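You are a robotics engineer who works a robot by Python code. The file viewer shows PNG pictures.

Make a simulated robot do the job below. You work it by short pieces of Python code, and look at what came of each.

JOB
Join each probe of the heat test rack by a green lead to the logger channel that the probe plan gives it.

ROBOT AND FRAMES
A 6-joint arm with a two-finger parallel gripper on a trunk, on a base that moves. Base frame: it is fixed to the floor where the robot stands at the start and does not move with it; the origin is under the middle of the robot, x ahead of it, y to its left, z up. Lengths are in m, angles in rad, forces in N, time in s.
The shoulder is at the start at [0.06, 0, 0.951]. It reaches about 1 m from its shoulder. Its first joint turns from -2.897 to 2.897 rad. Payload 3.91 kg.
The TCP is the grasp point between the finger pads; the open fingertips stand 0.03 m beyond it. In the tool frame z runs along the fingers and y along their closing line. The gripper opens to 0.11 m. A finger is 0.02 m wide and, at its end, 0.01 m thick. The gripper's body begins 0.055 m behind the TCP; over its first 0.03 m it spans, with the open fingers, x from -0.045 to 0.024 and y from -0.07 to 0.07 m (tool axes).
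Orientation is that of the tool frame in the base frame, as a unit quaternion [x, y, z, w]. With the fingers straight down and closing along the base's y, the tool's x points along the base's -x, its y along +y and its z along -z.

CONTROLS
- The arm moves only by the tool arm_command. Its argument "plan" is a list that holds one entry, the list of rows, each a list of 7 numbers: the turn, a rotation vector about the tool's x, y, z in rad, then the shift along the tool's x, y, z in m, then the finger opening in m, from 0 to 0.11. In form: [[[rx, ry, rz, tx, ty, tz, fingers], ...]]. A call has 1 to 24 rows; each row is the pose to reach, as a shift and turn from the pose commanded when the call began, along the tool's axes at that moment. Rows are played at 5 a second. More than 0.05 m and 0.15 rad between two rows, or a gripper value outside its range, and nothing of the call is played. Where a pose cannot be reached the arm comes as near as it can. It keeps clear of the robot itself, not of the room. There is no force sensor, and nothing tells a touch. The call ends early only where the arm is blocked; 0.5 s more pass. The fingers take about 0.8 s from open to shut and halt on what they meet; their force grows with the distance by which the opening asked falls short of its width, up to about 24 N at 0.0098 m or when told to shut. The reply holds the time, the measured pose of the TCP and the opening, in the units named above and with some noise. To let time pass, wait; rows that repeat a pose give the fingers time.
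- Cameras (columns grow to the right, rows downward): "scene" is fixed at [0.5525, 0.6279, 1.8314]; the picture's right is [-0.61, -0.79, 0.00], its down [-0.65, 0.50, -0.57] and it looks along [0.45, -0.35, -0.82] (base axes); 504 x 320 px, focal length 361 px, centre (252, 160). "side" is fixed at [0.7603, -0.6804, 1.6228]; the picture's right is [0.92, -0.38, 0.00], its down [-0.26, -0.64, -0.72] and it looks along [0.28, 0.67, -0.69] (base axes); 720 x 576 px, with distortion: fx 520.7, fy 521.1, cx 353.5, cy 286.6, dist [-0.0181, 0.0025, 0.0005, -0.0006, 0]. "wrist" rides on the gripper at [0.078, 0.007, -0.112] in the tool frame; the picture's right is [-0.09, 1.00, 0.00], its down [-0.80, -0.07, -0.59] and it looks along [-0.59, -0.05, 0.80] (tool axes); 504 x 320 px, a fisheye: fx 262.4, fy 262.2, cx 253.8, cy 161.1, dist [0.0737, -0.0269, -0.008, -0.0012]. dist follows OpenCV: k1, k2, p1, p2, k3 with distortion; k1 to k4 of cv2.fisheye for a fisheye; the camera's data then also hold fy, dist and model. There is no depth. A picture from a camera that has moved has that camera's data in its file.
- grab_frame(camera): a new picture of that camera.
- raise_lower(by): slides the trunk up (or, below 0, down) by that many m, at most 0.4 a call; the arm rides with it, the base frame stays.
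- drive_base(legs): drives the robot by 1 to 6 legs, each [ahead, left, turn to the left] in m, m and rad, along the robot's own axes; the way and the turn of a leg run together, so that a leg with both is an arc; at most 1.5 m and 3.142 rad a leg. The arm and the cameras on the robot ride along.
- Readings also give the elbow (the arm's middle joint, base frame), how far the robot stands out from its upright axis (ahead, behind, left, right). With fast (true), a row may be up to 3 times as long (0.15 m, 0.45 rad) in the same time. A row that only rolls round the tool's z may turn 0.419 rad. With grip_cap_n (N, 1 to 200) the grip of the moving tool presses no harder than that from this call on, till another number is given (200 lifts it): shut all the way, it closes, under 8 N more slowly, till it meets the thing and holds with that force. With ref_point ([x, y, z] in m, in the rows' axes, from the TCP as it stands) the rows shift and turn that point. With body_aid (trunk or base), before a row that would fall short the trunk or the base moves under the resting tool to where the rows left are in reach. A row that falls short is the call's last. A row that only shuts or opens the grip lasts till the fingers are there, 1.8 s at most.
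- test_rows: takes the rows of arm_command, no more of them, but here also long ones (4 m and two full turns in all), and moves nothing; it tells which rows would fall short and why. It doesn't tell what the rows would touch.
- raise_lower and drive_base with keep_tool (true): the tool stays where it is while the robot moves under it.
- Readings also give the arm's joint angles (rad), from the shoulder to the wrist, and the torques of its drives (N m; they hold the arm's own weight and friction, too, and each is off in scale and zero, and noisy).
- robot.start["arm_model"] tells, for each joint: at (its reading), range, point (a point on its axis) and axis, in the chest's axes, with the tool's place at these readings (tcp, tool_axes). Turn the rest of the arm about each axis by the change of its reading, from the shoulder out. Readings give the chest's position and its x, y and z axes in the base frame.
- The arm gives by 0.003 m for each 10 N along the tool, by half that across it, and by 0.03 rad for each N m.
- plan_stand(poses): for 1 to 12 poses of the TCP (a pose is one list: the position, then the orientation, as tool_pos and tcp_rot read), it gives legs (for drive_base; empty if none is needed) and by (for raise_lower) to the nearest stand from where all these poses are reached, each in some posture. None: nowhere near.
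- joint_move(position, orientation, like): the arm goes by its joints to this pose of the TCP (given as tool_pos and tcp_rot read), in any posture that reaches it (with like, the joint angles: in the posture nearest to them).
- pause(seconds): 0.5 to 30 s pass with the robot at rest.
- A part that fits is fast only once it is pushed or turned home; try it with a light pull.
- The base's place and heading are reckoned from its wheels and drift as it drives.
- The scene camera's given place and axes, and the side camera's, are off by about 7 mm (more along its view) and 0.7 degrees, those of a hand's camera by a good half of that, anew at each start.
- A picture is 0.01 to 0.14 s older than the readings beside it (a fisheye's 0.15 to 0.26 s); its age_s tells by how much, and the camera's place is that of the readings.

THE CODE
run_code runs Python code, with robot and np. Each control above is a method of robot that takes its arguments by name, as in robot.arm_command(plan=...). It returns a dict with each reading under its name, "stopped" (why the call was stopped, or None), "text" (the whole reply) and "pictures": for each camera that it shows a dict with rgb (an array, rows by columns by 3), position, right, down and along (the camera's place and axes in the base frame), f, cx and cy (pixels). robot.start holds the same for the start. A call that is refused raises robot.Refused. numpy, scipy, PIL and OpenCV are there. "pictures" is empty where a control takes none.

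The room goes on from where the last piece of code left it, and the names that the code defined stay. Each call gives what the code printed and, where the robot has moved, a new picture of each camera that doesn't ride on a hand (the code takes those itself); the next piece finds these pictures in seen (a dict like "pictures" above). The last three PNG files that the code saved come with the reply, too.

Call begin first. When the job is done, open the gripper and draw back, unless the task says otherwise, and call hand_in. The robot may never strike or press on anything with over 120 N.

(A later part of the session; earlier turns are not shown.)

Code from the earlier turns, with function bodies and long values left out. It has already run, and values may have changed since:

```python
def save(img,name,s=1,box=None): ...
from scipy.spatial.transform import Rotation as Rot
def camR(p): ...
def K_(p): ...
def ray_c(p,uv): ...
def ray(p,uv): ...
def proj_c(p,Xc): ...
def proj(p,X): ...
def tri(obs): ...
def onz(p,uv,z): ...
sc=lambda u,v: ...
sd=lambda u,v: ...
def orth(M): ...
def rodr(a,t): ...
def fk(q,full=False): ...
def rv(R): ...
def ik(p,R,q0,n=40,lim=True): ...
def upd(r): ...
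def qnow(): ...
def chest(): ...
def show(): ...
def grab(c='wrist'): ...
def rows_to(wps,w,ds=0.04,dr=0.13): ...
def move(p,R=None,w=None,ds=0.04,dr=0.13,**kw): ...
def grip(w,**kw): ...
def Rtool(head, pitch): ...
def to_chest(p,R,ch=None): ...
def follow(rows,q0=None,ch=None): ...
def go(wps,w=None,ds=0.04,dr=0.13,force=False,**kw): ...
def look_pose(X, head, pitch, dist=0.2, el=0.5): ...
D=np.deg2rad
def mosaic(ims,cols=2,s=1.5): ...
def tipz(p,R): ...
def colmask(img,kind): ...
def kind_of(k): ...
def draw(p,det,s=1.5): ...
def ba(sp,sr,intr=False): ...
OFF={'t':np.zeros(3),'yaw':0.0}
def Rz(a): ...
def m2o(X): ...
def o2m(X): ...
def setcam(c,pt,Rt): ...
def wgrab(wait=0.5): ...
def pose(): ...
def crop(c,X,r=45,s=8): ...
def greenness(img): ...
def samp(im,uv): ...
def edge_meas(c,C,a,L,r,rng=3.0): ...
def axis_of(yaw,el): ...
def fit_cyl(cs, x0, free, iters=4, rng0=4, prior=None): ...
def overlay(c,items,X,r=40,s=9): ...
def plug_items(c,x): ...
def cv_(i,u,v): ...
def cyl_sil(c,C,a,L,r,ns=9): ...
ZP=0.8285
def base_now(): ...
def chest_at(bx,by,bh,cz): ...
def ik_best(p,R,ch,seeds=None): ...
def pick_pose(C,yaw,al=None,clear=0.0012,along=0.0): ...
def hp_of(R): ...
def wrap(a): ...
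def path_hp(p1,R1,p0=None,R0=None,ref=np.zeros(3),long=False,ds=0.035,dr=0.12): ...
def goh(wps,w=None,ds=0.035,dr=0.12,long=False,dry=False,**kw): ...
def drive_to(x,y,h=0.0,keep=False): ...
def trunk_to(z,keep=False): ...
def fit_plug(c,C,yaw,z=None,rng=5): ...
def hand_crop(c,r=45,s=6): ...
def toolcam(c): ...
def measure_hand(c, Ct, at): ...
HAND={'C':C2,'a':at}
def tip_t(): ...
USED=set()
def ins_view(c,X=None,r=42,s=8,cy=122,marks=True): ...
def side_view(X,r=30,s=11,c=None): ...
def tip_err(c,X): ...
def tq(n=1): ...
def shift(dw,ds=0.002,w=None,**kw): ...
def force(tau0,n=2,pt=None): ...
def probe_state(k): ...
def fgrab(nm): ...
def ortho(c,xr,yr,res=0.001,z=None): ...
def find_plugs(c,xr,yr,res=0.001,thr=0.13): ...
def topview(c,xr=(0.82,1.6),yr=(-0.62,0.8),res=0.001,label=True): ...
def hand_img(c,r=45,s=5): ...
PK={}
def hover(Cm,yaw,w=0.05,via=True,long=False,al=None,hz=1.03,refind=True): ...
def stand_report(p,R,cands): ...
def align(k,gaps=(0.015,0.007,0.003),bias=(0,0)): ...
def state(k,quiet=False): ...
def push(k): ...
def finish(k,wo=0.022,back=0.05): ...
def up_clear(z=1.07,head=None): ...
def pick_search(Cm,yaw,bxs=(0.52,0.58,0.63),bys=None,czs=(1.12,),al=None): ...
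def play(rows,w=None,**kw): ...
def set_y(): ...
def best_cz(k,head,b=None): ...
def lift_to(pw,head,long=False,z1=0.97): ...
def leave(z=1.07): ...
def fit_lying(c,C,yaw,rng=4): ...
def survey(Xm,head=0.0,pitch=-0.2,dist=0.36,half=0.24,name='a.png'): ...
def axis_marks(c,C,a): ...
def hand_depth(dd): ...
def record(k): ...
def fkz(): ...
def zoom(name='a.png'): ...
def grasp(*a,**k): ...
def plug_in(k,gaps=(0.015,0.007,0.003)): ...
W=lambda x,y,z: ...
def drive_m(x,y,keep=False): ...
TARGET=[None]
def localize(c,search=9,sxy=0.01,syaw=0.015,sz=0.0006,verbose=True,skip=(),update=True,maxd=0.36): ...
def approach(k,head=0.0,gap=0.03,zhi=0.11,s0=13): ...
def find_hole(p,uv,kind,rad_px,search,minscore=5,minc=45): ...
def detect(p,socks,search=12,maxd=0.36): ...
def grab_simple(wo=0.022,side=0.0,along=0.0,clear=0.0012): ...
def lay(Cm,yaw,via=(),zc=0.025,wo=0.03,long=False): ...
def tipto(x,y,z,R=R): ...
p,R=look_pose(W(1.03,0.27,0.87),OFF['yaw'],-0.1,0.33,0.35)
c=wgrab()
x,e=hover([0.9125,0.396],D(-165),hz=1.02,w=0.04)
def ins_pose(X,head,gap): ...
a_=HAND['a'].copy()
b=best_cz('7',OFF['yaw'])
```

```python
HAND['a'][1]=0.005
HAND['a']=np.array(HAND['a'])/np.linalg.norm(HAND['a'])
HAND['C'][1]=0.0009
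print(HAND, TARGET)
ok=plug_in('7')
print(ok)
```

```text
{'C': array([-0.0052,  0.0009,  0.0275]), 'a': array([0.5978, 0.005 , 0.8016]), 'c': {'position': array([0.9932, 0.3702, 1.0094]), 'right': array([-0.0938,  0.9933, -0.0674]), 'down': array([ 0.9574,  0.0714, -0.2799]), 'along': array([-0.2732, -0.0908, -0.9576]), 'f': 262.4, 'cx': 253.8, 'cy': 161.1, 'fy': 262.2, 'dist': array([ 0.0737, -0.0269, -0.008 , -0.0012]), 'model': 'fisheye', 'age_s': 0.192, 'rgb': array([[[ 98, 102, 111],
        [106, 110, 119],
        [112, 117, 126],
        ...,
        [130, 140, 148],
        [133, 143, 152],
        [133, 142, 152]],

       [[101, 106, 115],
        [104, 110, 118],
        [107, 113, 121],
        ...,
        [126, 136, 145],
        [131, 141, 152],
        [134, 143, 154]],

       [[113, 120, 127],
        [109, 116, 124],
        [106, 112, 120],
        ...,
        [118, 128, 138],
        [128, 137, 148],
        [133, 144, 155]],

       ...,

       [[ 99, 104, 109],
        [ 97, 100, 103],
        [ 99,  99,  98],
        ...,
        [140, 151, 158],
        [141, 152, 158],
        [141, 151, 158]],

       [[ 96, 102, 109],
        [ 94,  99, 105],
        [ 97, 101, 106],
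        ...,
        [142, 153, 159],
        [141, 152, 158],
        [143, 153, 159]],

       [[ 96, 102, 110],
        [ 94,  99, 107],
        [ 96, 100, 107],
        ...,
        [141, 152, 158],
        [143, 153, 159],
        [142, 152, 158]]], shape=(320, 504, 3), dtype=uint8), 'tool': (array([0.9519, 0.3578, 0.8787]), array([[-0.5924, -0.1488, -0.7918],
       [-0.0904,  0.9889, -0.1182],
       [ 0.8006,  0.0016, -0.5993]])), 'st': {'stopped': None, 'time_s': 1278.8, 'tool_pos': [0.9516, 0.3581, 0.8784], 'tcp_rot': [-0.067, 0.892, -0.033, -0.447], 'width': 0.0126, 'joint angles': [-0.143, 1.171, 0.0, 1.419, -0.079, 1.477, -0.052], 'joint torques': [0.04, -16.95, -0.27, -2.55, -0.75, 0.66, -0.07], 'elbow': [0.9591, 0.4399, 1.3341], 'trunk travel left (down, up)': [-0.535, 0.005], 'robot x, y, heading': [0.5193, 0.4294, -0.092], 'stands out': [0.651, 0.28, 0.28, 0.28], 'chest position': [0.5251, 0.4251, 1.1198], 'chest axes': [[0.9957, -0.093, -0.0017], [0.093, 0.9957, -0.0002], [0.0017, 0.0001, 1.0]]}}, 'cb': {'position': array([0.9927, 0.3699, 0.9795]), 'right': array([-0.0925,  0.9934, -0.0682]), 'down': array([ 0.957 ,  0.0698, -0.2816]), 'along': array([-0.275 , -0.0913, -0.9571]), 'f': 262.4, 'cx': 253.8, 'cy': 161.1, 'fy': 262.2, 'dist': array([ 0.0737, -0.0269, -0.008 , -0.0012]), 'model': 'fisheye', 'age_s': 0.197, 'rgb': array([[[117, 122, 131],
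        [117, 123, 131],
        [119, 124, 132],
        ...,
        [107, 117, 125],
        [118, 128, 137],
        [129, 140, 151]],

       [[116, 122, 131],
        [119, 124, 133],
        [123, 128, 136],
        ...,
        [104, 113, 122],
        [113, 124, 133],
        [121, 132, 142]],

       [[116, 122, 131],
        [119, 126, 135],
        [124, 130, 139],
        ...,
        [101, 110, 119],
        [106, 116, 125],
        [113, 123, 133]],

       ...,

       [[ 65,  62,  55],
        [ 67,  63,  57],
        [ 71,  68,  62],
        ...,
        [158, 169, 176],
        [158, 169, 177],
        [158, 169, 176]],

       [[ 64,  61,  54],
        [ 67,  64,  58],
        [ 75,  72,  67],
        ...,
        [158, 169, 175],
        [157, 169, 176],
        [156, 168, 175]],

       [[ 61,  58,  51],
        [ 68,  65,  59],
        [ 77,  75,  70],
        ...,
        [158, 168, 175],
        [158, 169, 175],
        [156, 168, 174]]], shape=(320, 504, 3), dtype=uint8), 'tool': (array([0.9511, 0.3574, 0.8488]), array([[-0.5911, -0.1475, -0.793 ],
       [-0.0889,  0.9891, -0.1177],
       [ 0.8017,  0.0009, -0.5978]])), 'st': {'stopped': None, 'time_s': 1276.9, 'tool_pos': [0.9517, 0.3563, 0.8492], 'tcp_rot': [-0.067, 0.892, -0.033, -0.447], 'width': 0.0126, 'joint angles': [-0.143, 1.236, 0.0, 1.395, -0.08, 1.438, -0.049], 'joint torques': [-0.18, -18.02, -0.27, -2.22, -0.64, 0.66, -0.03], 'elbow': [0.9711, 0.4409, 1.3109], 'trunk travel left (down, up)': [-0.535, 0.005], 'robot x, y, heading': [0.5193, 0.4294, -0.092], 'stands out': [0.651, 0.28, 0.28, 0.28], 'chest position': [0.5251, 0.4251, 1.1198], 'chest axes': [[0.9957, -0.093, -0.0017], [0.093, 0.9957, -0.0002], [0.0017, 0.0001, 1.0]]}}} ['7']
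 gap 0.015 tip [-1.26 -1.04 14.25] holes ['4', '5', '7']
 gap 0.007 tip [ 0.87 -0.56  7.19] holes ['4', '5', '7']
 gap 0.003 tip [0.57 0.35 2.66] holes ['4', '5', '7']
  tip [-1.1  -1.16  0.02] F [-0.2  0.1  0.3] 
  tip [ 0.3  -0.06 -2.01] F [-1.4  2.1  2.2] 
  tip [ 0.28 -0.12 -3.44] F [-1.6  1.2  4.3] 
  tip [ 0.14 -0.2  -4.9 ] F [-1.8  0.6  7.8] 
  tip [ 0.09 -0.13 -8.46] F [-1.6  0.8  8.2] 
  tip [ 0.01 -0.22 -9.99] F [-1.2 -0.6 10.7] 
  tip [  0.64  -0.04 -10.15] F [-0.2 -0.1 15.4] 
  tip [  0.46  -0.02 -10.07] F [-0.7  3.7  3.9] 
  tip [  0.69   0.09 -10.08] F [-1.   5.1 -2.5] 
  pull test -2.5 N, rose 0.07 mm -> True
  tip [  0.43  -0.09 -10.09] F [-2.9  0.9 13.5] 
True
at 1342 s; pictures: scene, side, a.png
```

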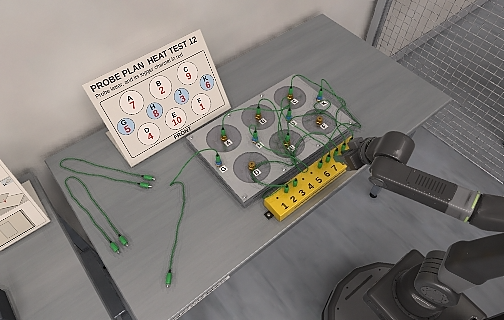

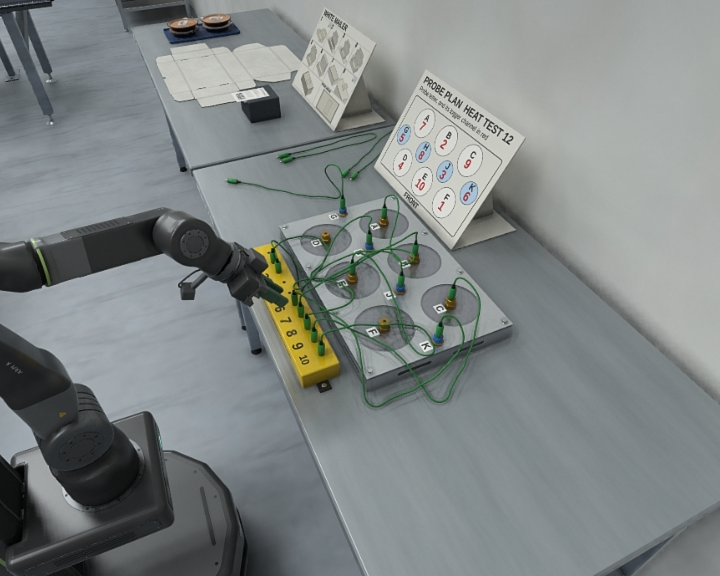

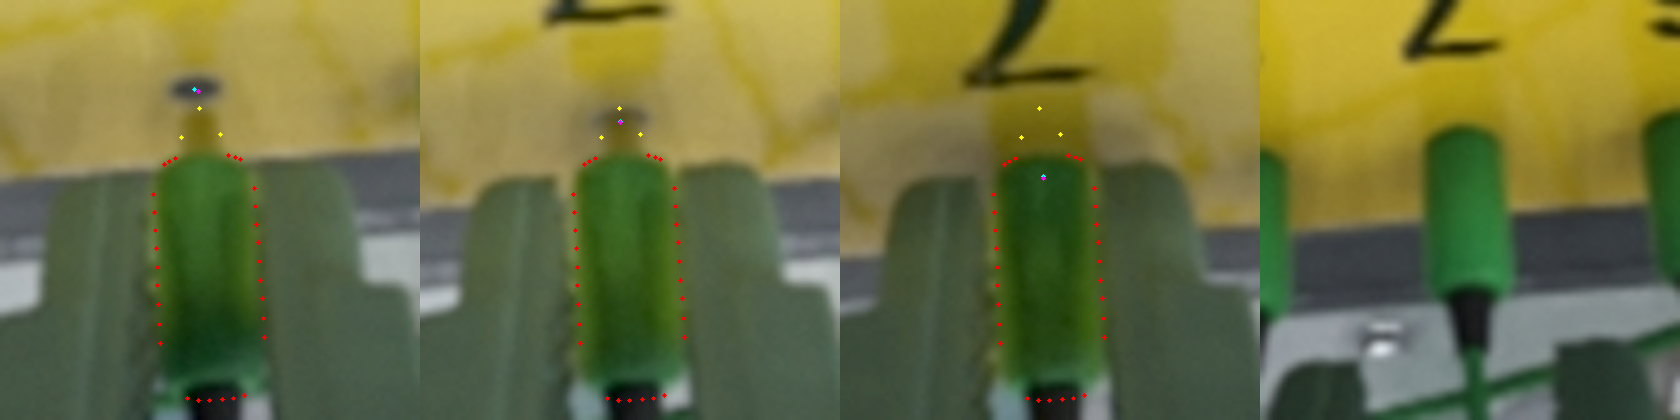

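```python
record('7'); leave(1.12); trunk_to(1.12,keep=True); TARGET[0]=None
print(USED, OFF)
show()
```

```text
rec ('7', array([-0.0052,  0.0009,  0.0275]), np.float64(30.402310426954966), np.float64(41.458172248347154), array([  0.4346,  -0.0904, -10.0852]))
{'3', '7', '8', 'G', 'C', 'J', 'K', '10', 'H', '9', '2', 'A', '6', 'B', 'E'} {'t': array([-0.0152,  0.0453,  0.    ]), 'yaw': np.float64(-0.10179849668992716)}
t 1349.0 pos [0.9551, -0.0307, 1.1192] rot [0.047, 0.999, 0.0, -0.001] w 0.0217 q [-0.176  0.541  1.442 -0.002  1.159  0.171] base [0.4029, 0.0022, -0.099] chest [0.4031, 0.0043, 1.12]
at 1349 s; pictures: scene, side
```

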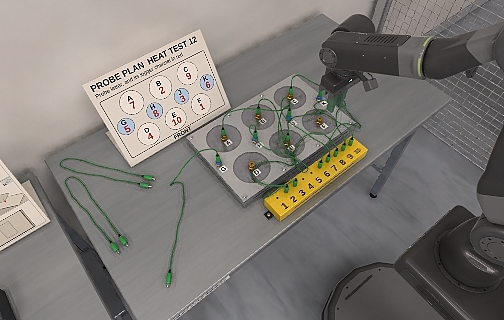

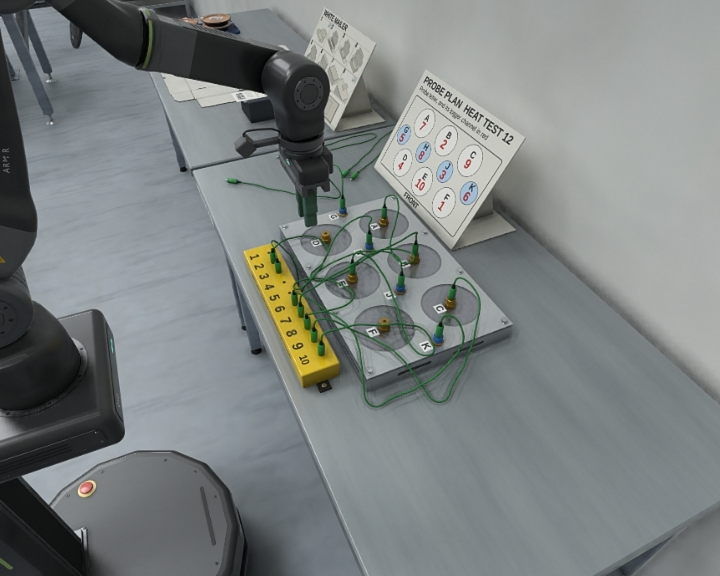

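```python
drive_m(0.52,0.55)
show()
r=survey([0.96,0.6])
print(r)
```

```text
t 1352.3 pos [1.1165, 0.5368, 1.119] rot [0.046, 0.999, -0.001, 0.0] w 0.0217 q [-0.176  0.539  1.442 -0.002  1.161  0.171] base [0.5616, 0.572, -0.098] chest [0.5645, 0.5684, 1.1199]
0 [1.127  0.6879] -174 340
1 [1.1242 0.7172] -174 343
2 [0.9483 0.6387] 141 342
([(array([1.127 , 0.6879, 0.8285]), np.float64(-3.0361400312825673), 340.06), (array([1.1242, 0.7172, 0.8285]), np.float64(-3.0301619695011954), 342.51000000000005), (array([0.9483, 0.6387, 0.8285]), np.float64(2.4689880809017004), 342.02)], {'position': array([0.9484, 0.5409, 1.1876]), 'right': array([ 0.0837,  0.9964, -0.0104]), 'down': array([ 0.9022, -0.0713,  0.4254]), 'along': array([ 0.4232, -0.045 , -0.9049]), 'f': 262.4, 'cx': 253.8, 'cy': 161.1, 'fy': 262.2, 'dist': array([ 0.0737, -0.0269, -0.008 , -0.0012]), 'model': 'fisheye', 'age_s': 0.203, 'rgb': array([[[118, 130, 140],
        [121, 132, 142],
        [123, 134, 145],
        ...,
        [179, 191, 202],
        [177, 188, 201],
        [177, 188, 201]],

       [[121, 132, 142],
        [123, 134, 144],
        [124, 135, 146],
        ...,
        [180, 192, 203],
        [177, 188, 200],
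        [178, 189, 202]],

       [[121, 132, 142],
        [124, 135, 146],
        [124, 135, 146],
        ...,
        [179, 191, 203],
        [176, 188, 200],
        [176, 188, 200]],

       ...,

       [[185, 190, 192],
        [184, 190, 191],
        [184, 191, 192],
        ...,
        [237, 241, 236],
        [238, 242, 237],
        [243, 246, 242]],

       [[185, 190, 191],
        [185, 191, 192],
        [184, 191, 193],
        ...,
        [217, 221, 213],
        [218, 222, 215],
        [224, 228, 221]],

       [[184, 189, 191],
        [183, 190, 191],
        [185, 192, 194],
        ...,
        [215, 219, 210],
        [219, 223, 214],
        [220, 222, 215]]], shape=(320, 504, 3), dtype=uint8), 'tool': (array([1.0032, 0.5352, 1.0615]), array([[-0.9795, -0.0033, -0.2014],
       [-0.0042,  1.    ,  0.0039],
       [ 0.2014,  0.0046, -0.9795]])), 'st': {'stopped': None, 'time_s': 1354.0, 'tool_pos': [1.002, 0.5352, 1.0613], 'tcp_rot': [-0.001, 0.995, 0.003, -0.103], 'width': 0.1097, 'joint angles': [-0.187, 0.496, 0.0, 1.728, 0.024, 1.121, 0.073], 'joint torques': [-0.35, -10.48, 0.01, -6.81, -1.04, 0.15, -0.02], 'elbow': [0.7805, 0.5784, 1.5245], 'trunk travel left (down, up)': [-0.535, 0.005], 'robot x, y, heading': [0.5615, 0.572, -0.098], 'stands out': [0.531, 0.28, 0.28, 0.28], 'chest position': [0.5642, 0.5689, 1.1199], 'chest axes': [[0.9952, -0.0976, -0.0009], [0.0976, 0.9952, -0.0002], [0.0009, 0.0001, 1.0]]}})
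at 1354 s; pictures: scene, side, a.png
```

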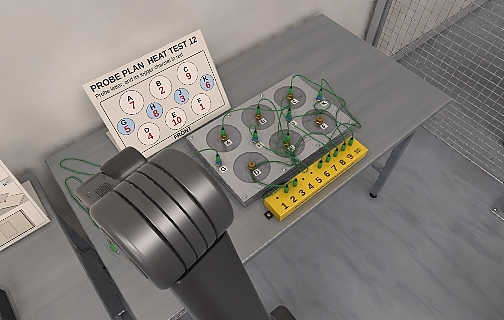

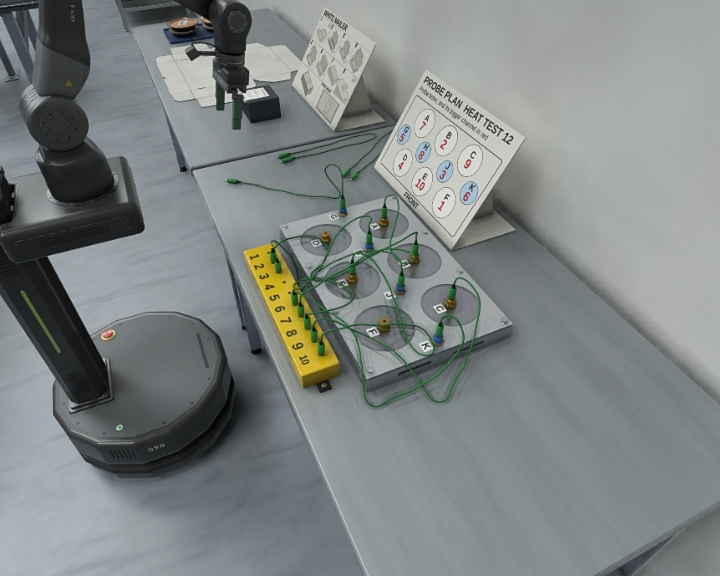

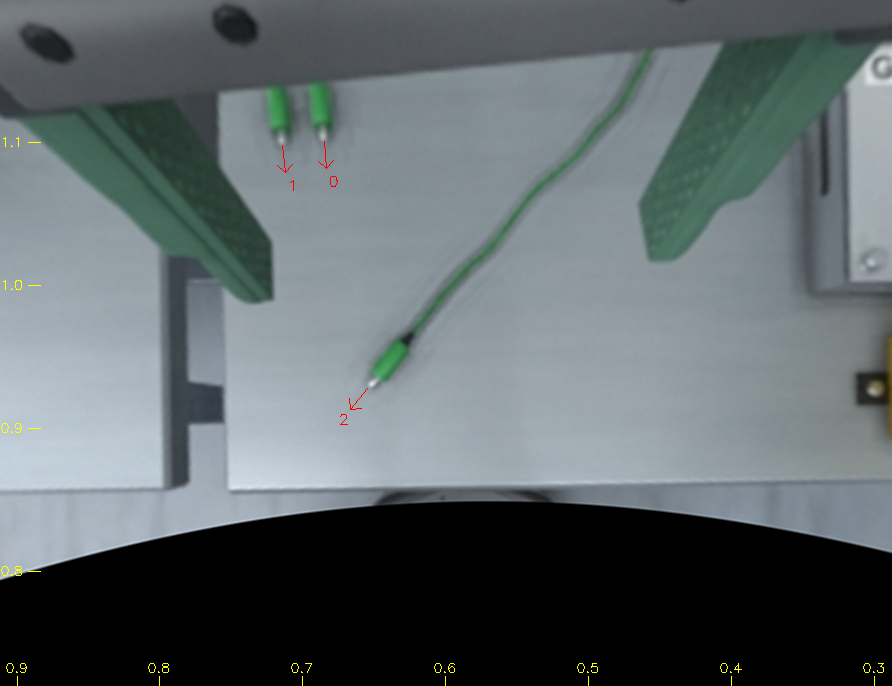

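```python
Cm=[0.9483,0.6387]; yaw=D(141.4)
pick_search(Cm,yaw,bxs=(0.48,0.52),bys=(0.55,0.62))
x,e=hover(Cm,yaw,hz=0.99,w=0.04)
print(x,e); show()
save(hand_img(PK['c']),'b.png')
```

```text
0.48 0.55 1.12 [-0.06  1.24  1.23  0.57  1.47  0.43] 0.54 0.39
   0.48 0.62 1.12 [0.06 1.25 1.22 0.48 1.51 0.37] 0.5 0.34
   0.52 0.55 1.12 [-0.06  1.2   1.37  0.58  1.39  0.38] 0.62 0.46
   0.52 0.62 1.12 [0.07 1.21 1.35 0.48 1.42 0.32] 0.58 0.42
found [-1.5004 -0.0122  0.    ] -0.197450743398838
hover fit [0.9917 0.5843 0.8285 2.365  0.     0.0259 0.0064] 0.22 30
[0.9917 0.5843 0.8285 2.365  0.     0.0259 0.0064] 0.224900656378193
t 1357.8 pos [1.0085, 0.5695, 0.9033] rot [0.34, 0.829, 0.169, -0.412] w 0.0398 q [0.003 1.082 1.415 0.527 1.459 0.387] base [0.5615, 0.572, -0.098] chest [0.565, 0.5685, 1.1199]
at 1358 s; pictures: scene, side, b.png
```

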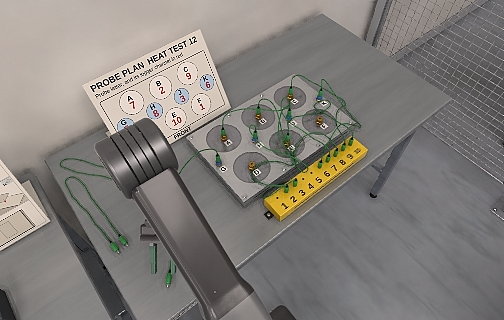

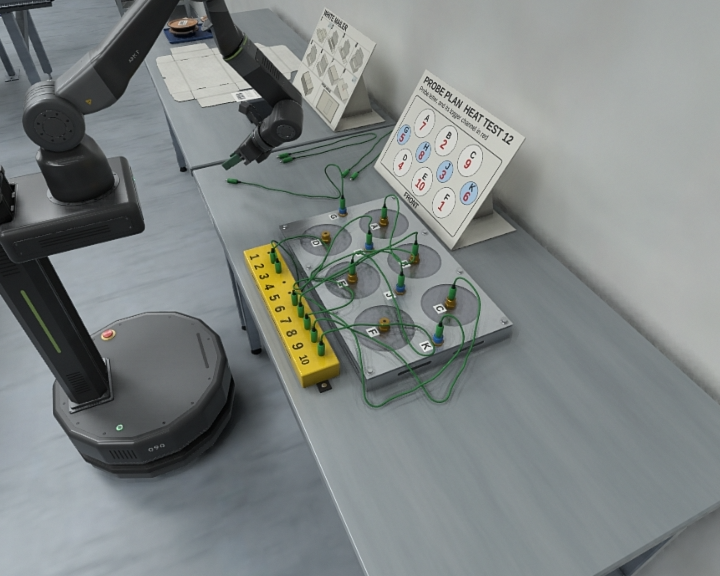

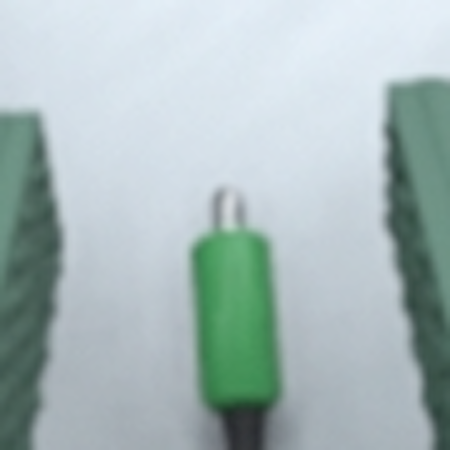

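```python
ok=grasp(); print(ok, HAND['C'], HAND['a']); show()
```

```text
dz 0.025 fit d [0.3 1.8] 0.3 L 25.7 0.14 poserr [0.8 1.2 1.9]
 dz 0.008 fit d [ 0.2 -0.7] -0.1 L 25.2 0.19 poserr [-0.4 -1.5 -0.1]
 dz 0.0 fit d [-1.3  0.3] 0.1 L 25.1 0.21 poserr [-1.8  0.6 -0.1]
 width 0.0124 0.0124 z cam/fk -0.2 -0.1 closed [-5.8837  0.8    26.4563] lifted [-5.8875  0.8    26.4514] y -0.3 lean 37.3 len 30.14 40.94
True [-0.0059  0.0007  0.0265] [0.6065 0.     0.7951]
t 1365.5 pos [1.0063, 0.5706, 0.8793] rot [0.337, 0.831, 0.165, -0.411] w 0.0124 q [-0.002  1.134  1.401  0.524  1.424  0.368] base [0.5615, 0.572, -0.098] chest [0.5652, 0.5698, 1.1196]
at 1366 s; pictures: scene, side, b.png
```

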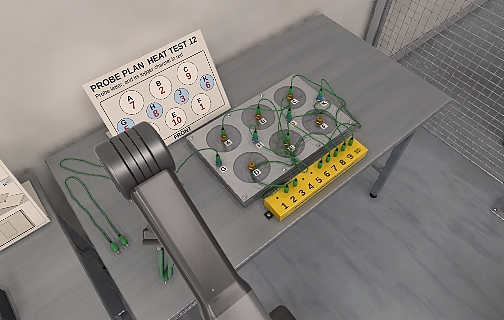

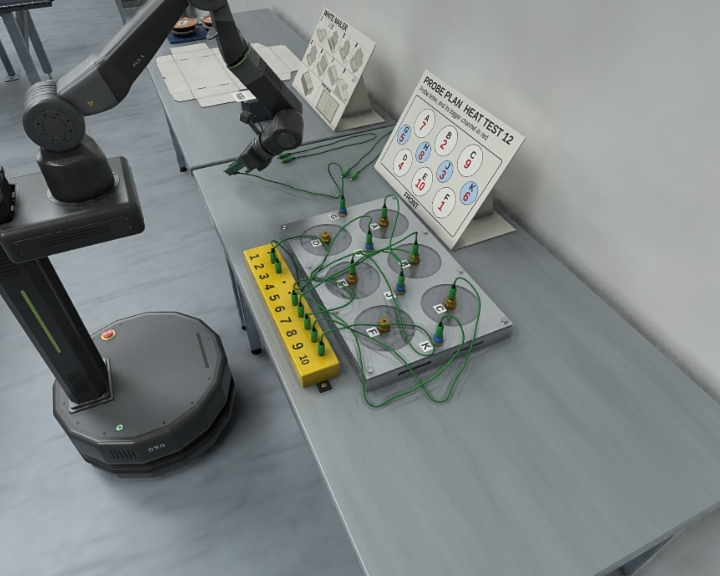

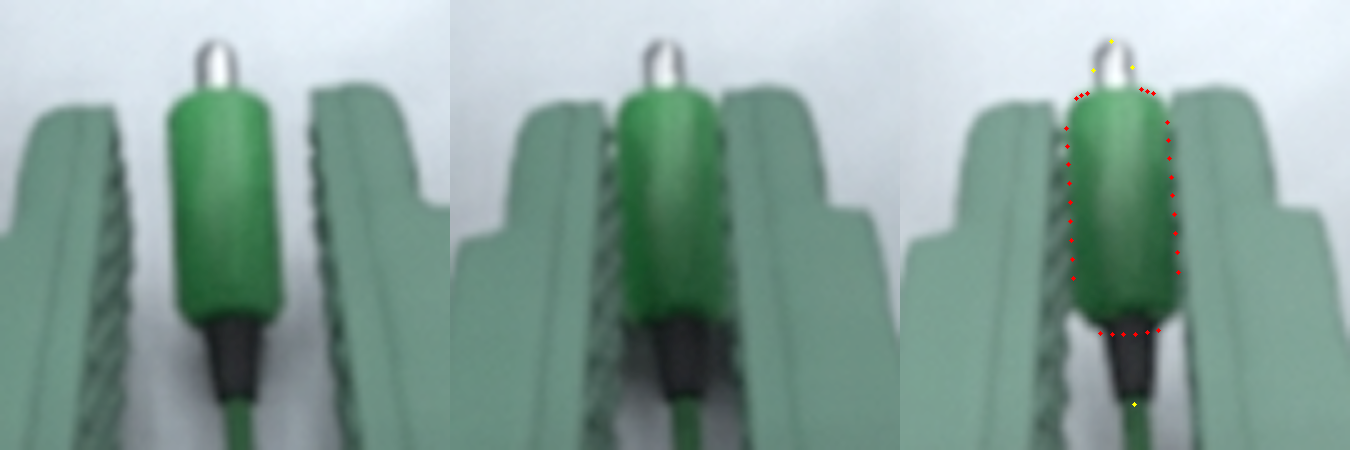

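```python
p1,R1=pose()
goh([(np.array([p1[0],p1[1],0.97]),R1)])
goh([(W(0.95,0.45,1.07),Rtool(OFF['yaw'],0))])
drive_m(0.42,0.15,True); show()
goh([(W(0.91,0.28,1.08),Rtool(OFF['yaw'],0.2))])
drive_m(0.42,0.05,True); show()
b=best_cz('5',OFF['yaw']); print(b)
trunk_to(b[1],keep=True); show()
c=wgrab(); save(c['rgb'],'c.png',2)
```

```text
t 1378.8 pos [0.9783, 0.3856, 1.0693] rot [0.056, 0.998, 0.0, -0.001] w 0.0125 q [-0.688  0.726  1.286  0.     1.127  0.695] base [0.4174, 0.1394, -0.106] chest [0.4203, 0.1415, 1.1195]
t 1382.5 pos [0.9174, 0.2298, 1.0823] rot [0.051, 0.994, -0.003, 0.101] w 0.0125 q [-0.682  0.513  1.663 -0.171  0.812  0.789] base [0.4078, 0.0531, -0.107] chest [0.4112, 0.052, 1.1198]
(np.float64(0.834), np.float64(0.78), array([-0.3427,  0.0892,  1.8566, -0.3604,  0.6045,  0.573 ]))
t 1388.0 pos [0.9166, 0.2295, 1.0814] rot [0.051, 0.994, -0.004, 0.101] w 0.0125 q [-0.684  0.318  0.925 -0.126  1.737  0.649] base [0.4078, 0.0534, -0.107] chest [0.4107, 0.0521, 0.7825]
at 1388 s; pictures: scene, side, c.png
```

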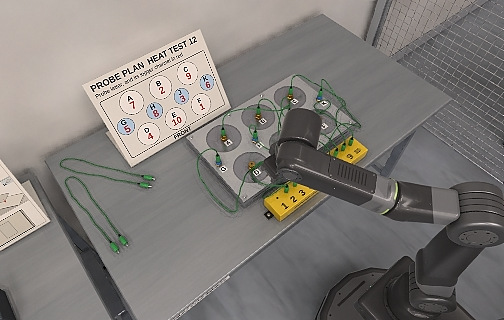

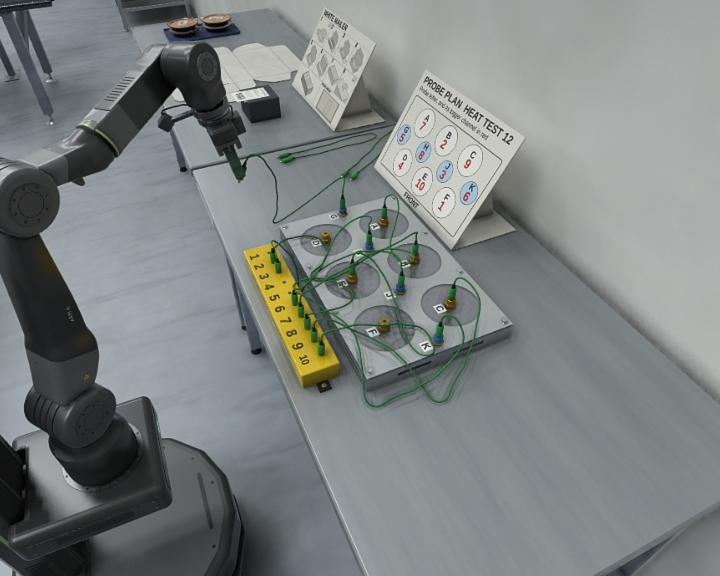

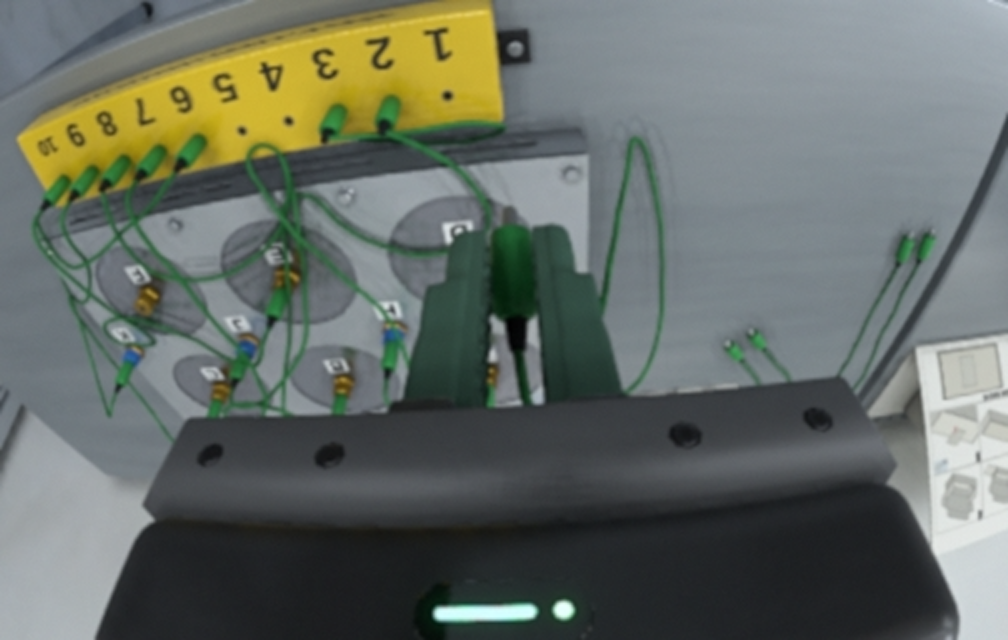

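```python
ok=approach('5',s0=16); print(ok); show()
```

```text
loc {'1': 0.0} d(mm,mrad) [3.96 0.03 0.01 0.   0.   0.  ]
no holes
loc {'1': 0.3, '4': 0.13, '5': 0.07} d(mm,mrad) [-2.07  0.25  0.31  0.68 -0.06 -7.57]
approach 5 [-0.2 -0.2 29.6] q [-0.35  0.05  1.77 -0.31  0.72  0.51]
True
t 1393.5 pos [0.9124, 0.0477, 0.9327] rot [0.047, 0.946, -0.016, 0.319] w 0.0125 q [-0.346  0.051  1.77  -0.309  0.724  0.51 ] base [0.4078, 0.0534, -0.107] chest [0.4104, 0.0517, 0.7826]
at 1393 s; pictures: scene, side, c.png
```

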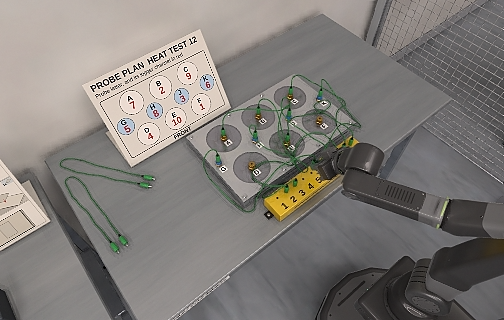

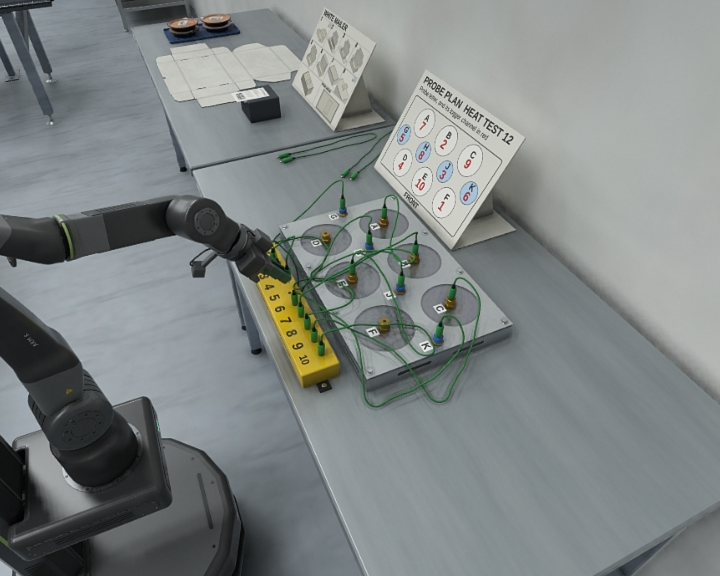

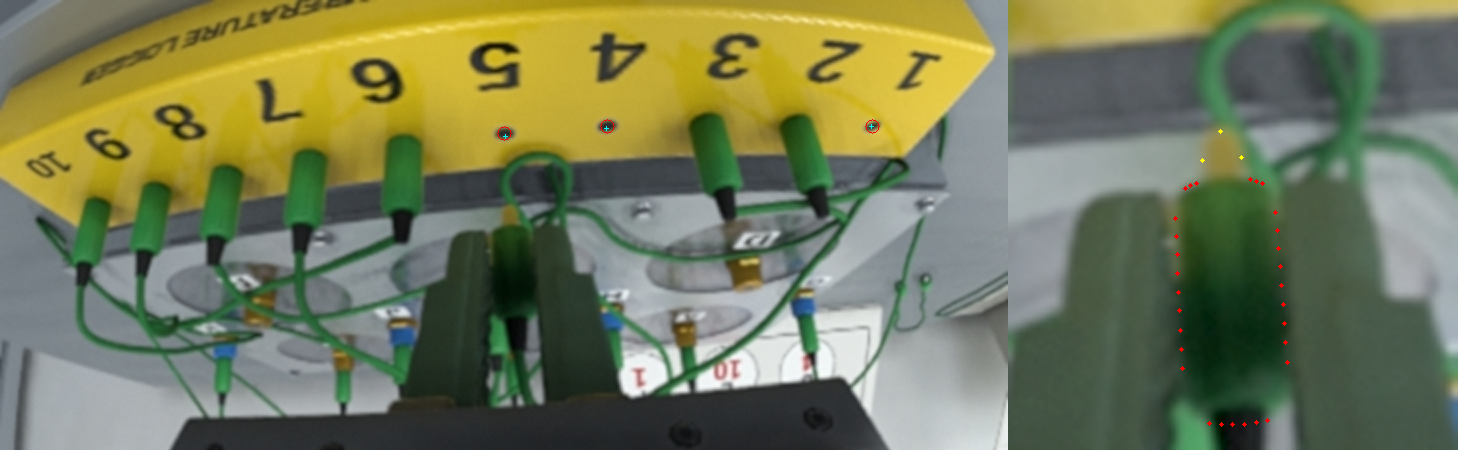

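```python
ok=plug_in('5'); print(ok)
if ok:
    record('5'); leave(1.12); trunk_to(1.12,keep=True); TARGET[0]=None
show()
```

```text
gap 0.015 tip [ 0.77 -0.03 13.62] holes ['1', '4', '5']
 gap 0.007 tip [0.07 0.22 6.98] holes ['1', '4', '5']
 gap 0.003 tip [-0.36 -0.21  3.03] holes ['1', '4', '5']
  tip [ 0.94  0.15 -1.65] F [-2.3 -0.2  1.4] 
  tip [ 0.92  0.17 -3.38] F [-1.  -3.2  3.9] 
  tip [ 0.06  0.05 -4.38] F [-0.6 -4.3  6.3] 
  tip [ 0.8   0.2  -8.09] F [-0.4 -4.8  7.6] 
  tip [  1.05   0.19 -10.06] F [-1.8 -3.2  8.6] 
  tip [  1.32   0.19 -10.18] F [ 0.3 -6.2 13.2] 
  tip [-0.22  0.07 -9.46] F [-1.3 -2.6  2.6] 
  tip [ 0.93  0.2  -9.97] F [-3.4  0.9 -3.4] 
  pull test -3.4 N, rose 0.21 mm -> True
  tip [  1.42   0.17 -10.1 ] F [-1.  -4.4 12.8] 
True
rec ('5', array([-0.0059,  0.0007,  0.0265]), np.float64(30.13936192261067), np.float64(40.93260871879707), array([  1.4227,   0.1732, -10.0971]))
t 1424.5 pos [0.9627, 0.0427, 1.1186] rot [0.052, 0.999, -0.001, -0.002] w 0.0215 q [-0.232  0.536  1.442 -0.002  1.166  0.23 ] base [0.4078, 0.0534, -0.107] chest [0.4115, 0.0524, 1.1189]
at 1424 s; pictures: scene, side, a.png
```

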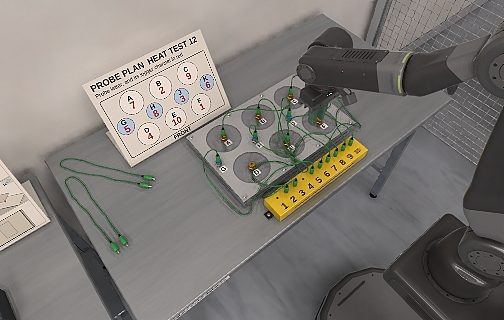

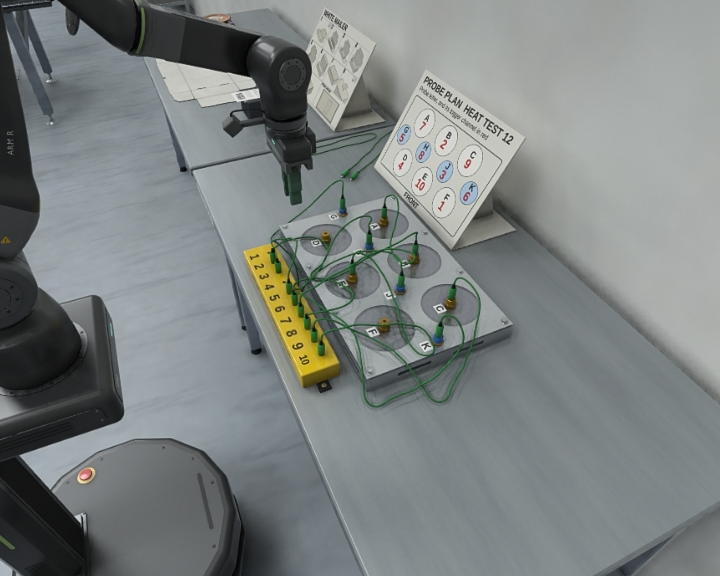

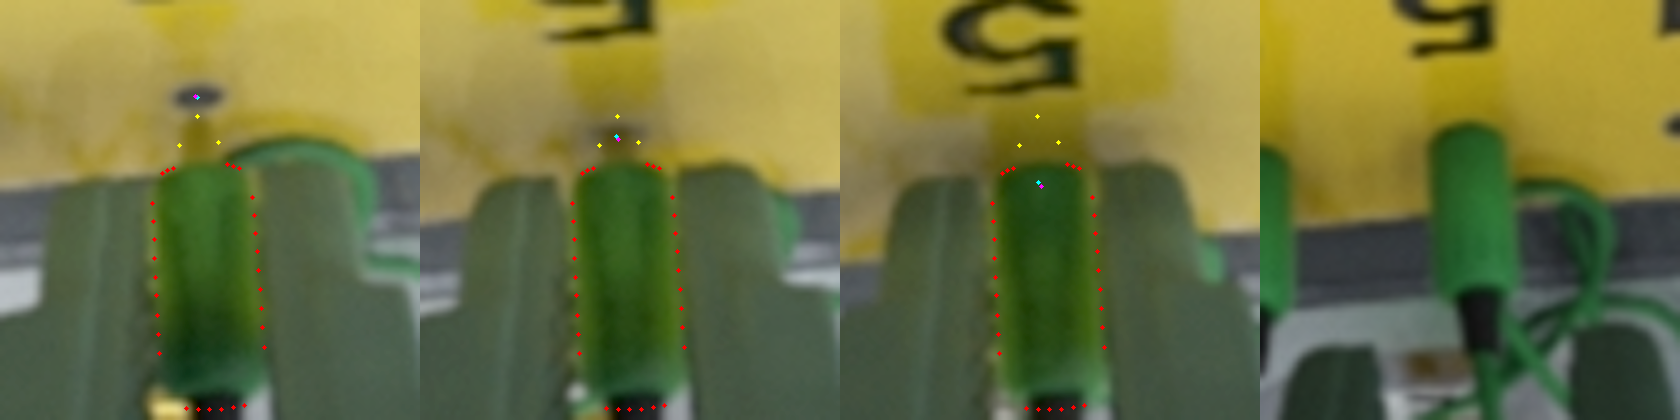

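```python
o,c=survey([1.06,0.12],head=OFF['yaw'],half=0.22,name='c.png')
p,R=pose(); goh([(np.array([p[0],p[1],1.12]),Rtool(OFF['yaw'],0))],w=0.04)
drive_m(0.63,0.5); show()
o,c=survey([1.25,0.6],head=OFF['yaw'],pitch=0.0,half=0.26,name='a.png')
print(o); show()
```

```text
0 [ 1.191  -0.0166] 142 347
1 [1.1846 0.356 ] -128 382
2 [1.1866 0.1688] -166 235
3 [ 0.9387 -0.1106] 75 386
4 [ 0.9374 -0.0694] 74 275
5 [ 0.9367 -0.0274] -116 222
t 1430.9 pos [1.3161, 0.4693, 1.1208] rot [0.061, 0.998, 0.0, -0.002] w 0.04 q [-0.222  0.716  1.138  0.002  1.29   0.227] base [0.6689, 0.4791, -0.116] chest [0.6756, 0.4787, 1.1179]
0 [1.2704 0.5171] -144 408
1 [1.2528 0.5403] -142 389
[(array([1.2704, 0.5171, 0.8285]), np.float64(-2.5182365745958584), 407.68), (array([1.2528, 0.5403, 0.8285]), np.float64(-2.4742423980804698), 389.06)]
t 1432.7 pos [1.2502, 0.5081, 1.0551] rot [0.055, 0.998, 0.0, -0.002] w 0.1101 q [-0.309  0.67   1.431  0.003  1.042  0.304] base [0.6688, 0.4791, -0.116] chest [0.6754, 0.4793, 1.1173]
at 1433 s; pictures: scene, side, c.png, a.png
```

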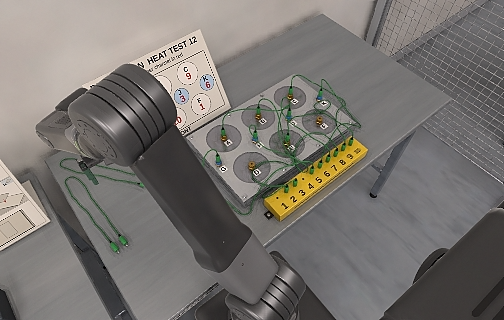

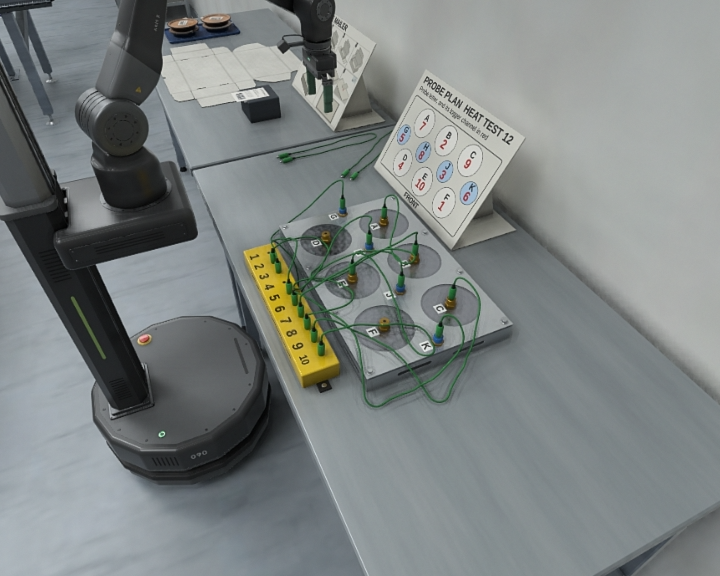

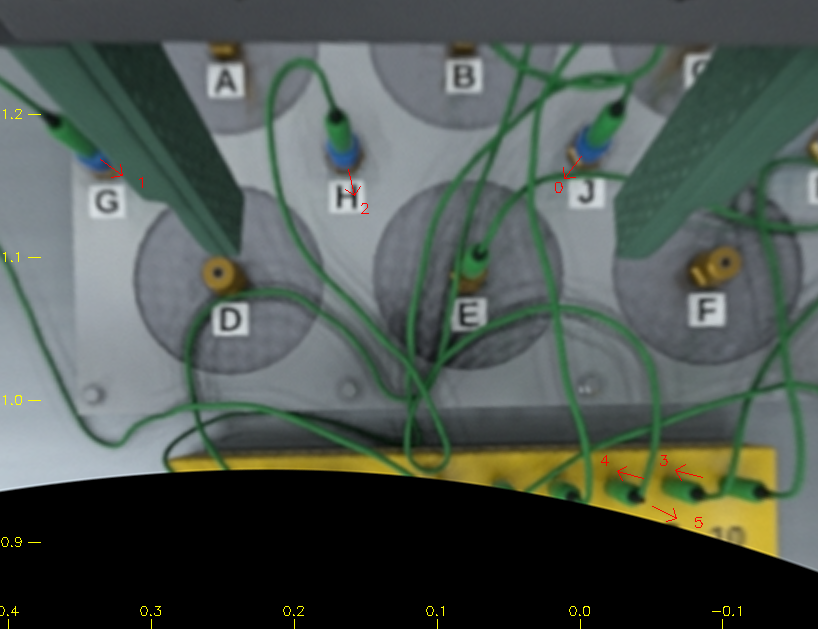

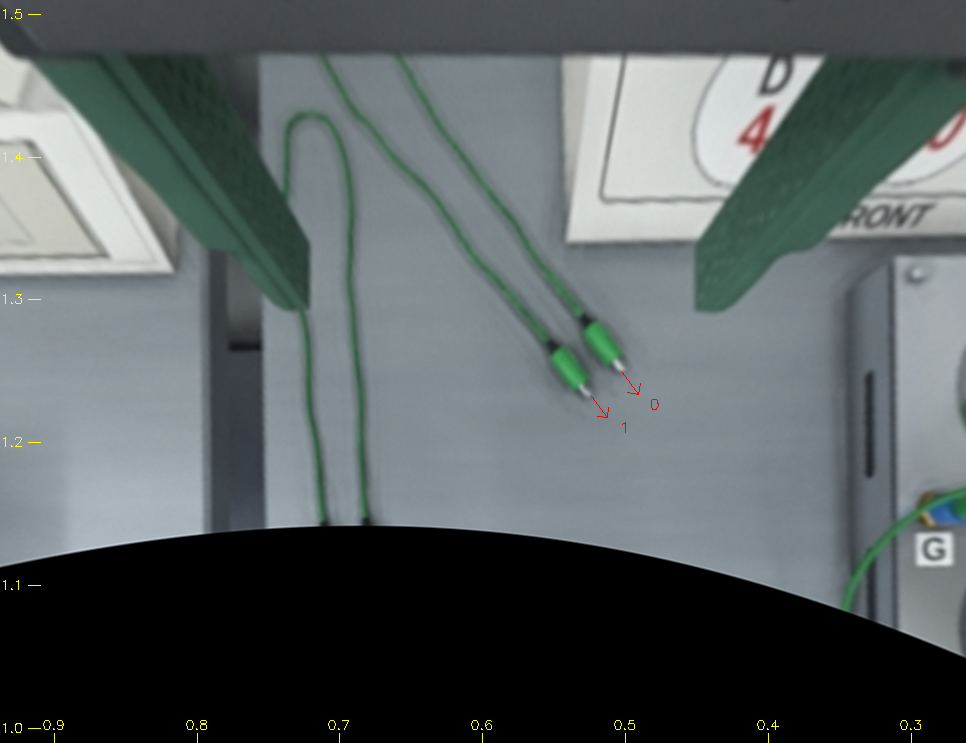

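```python
o,c=survey([1.10,0.62],head=OFF['yaw'],pitch=-0.1,half=0.22,name='a.png')
pl=sorted([q for q in o if q[0][1]>0.64],key=lambda q:q[0][1]); print(pl)
pick_search(pl[0][0][:2],pl[0][1],bxs=(0.63,),bys=(0.5,0.56))
x,e=hover(pl[0][0][:2],pl[0][1],hz=0.99,w=0.04,al=D(75)); print(x,e); show()
save(hand_img(PK['c'],80,3),'b.png')
```

```text
0 [1.2708 0.5162] -147 446
1 [1.2531 0.5393] -144 433
2 [1.1246 0.6799] -174 367
3 [1.1217 0.7091] -174 360
[(array([1.1246, 0.6799, 0.8285]), np.float64(-3.029699970459945), 366.52), (array([1.1217, 0.7091, 0.8285]), np.float64(-3.040112000957468), 359.66)]
   0.63 0.5 1.12 [-0.41  1.37  0.91  0.24  1.76  0.23] 0.25 0.1
   0.63 0.56 1.12 [-0.33  1.35  0.99  0.17  1.72  0.16] 0.29 0.14
found [ 0.8332 -0.4138  0.    ] -0.5093074283770036
hover fit [1.181  0.6044 0.8285 3.1206 0.     0.028  0.0064] 0.13 30
[1.181  0.6044 0.8285 3.1206 0.     0.028  0.0064] 0.12938950062913132
t 1437.3 pos [1.1916, 0.6062, 0.9117] rot [0.003, 0.992, 0.002, -0.13] w 0.0396 q [-0.494  0.939  1.45   0.12   0.995  0.307] base [0.6688, 0.4791, -0.116] chest [0.6759, 0.4799, 1.1178]
at 1437 s; pictures: scene, side, a.png, b.png
```

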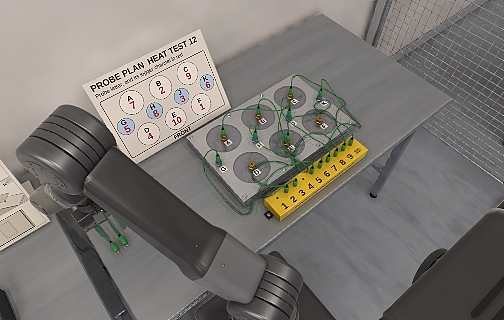

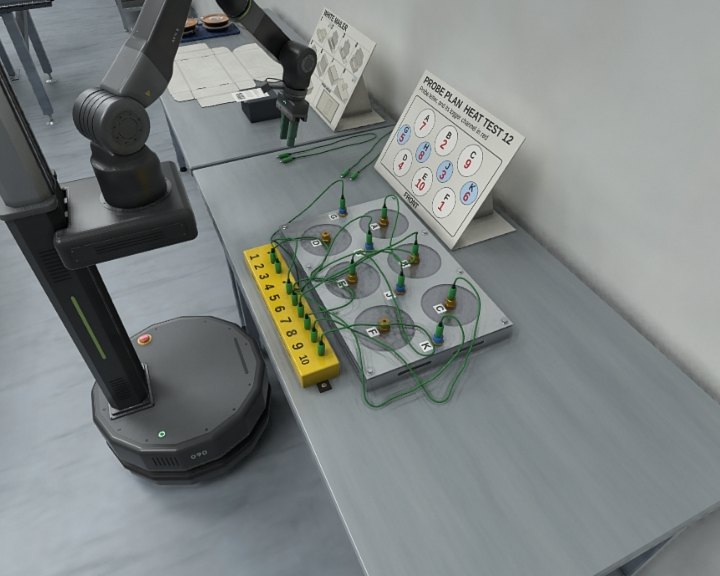

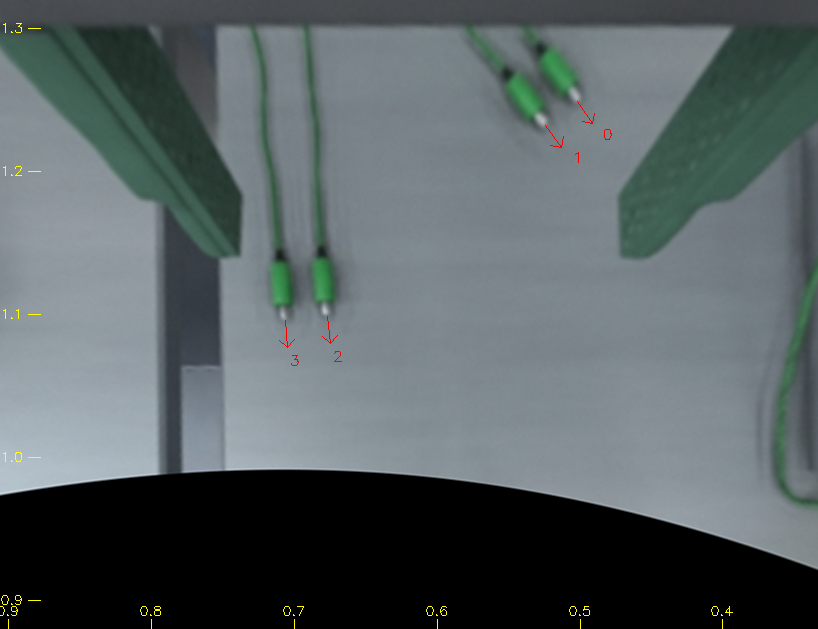

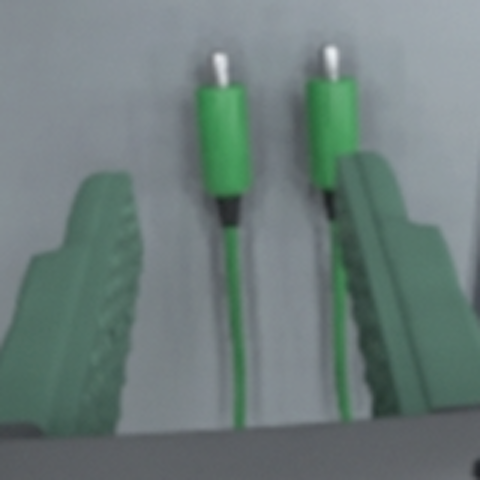

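```python
ok=grab_simple(wo=0.021,side=-0.001); print(ok)
if ok:
    p,R=pick_pose(W(1.05,0.60,ZP),D(-175)+OFF['yaw'],PK['al'])
    goh([(p+[0,0,0.025],R)],ds=0.02)
    c=wgrab(); save(c['rgb'],'c.png',2)
show()
```

```text
dz 0.035 poserr [-0.9 -0.6 -2.1]
 dz 0.014 poserr [-0.9 -0.1 -1.4]
 dz 0.0 poserr [-0.1  0.4 -1.1]
 F [ 0.1089 -0.3987  0.6947]
 width 0.0124
True
t 1447.0 pos [1.107, 0.5336, 0.8825] rot [0.014, 0.992, 0.001, -0.129] w 0.0124 q [-0.41   0.895  1.759  0.117  0.735  0.225] base [0.6688, 0.4791, -0.116] chest [0.6757, 0.4797, 1.1178]
at 1447 s; pictures: scene, side, b.png, c.png
```

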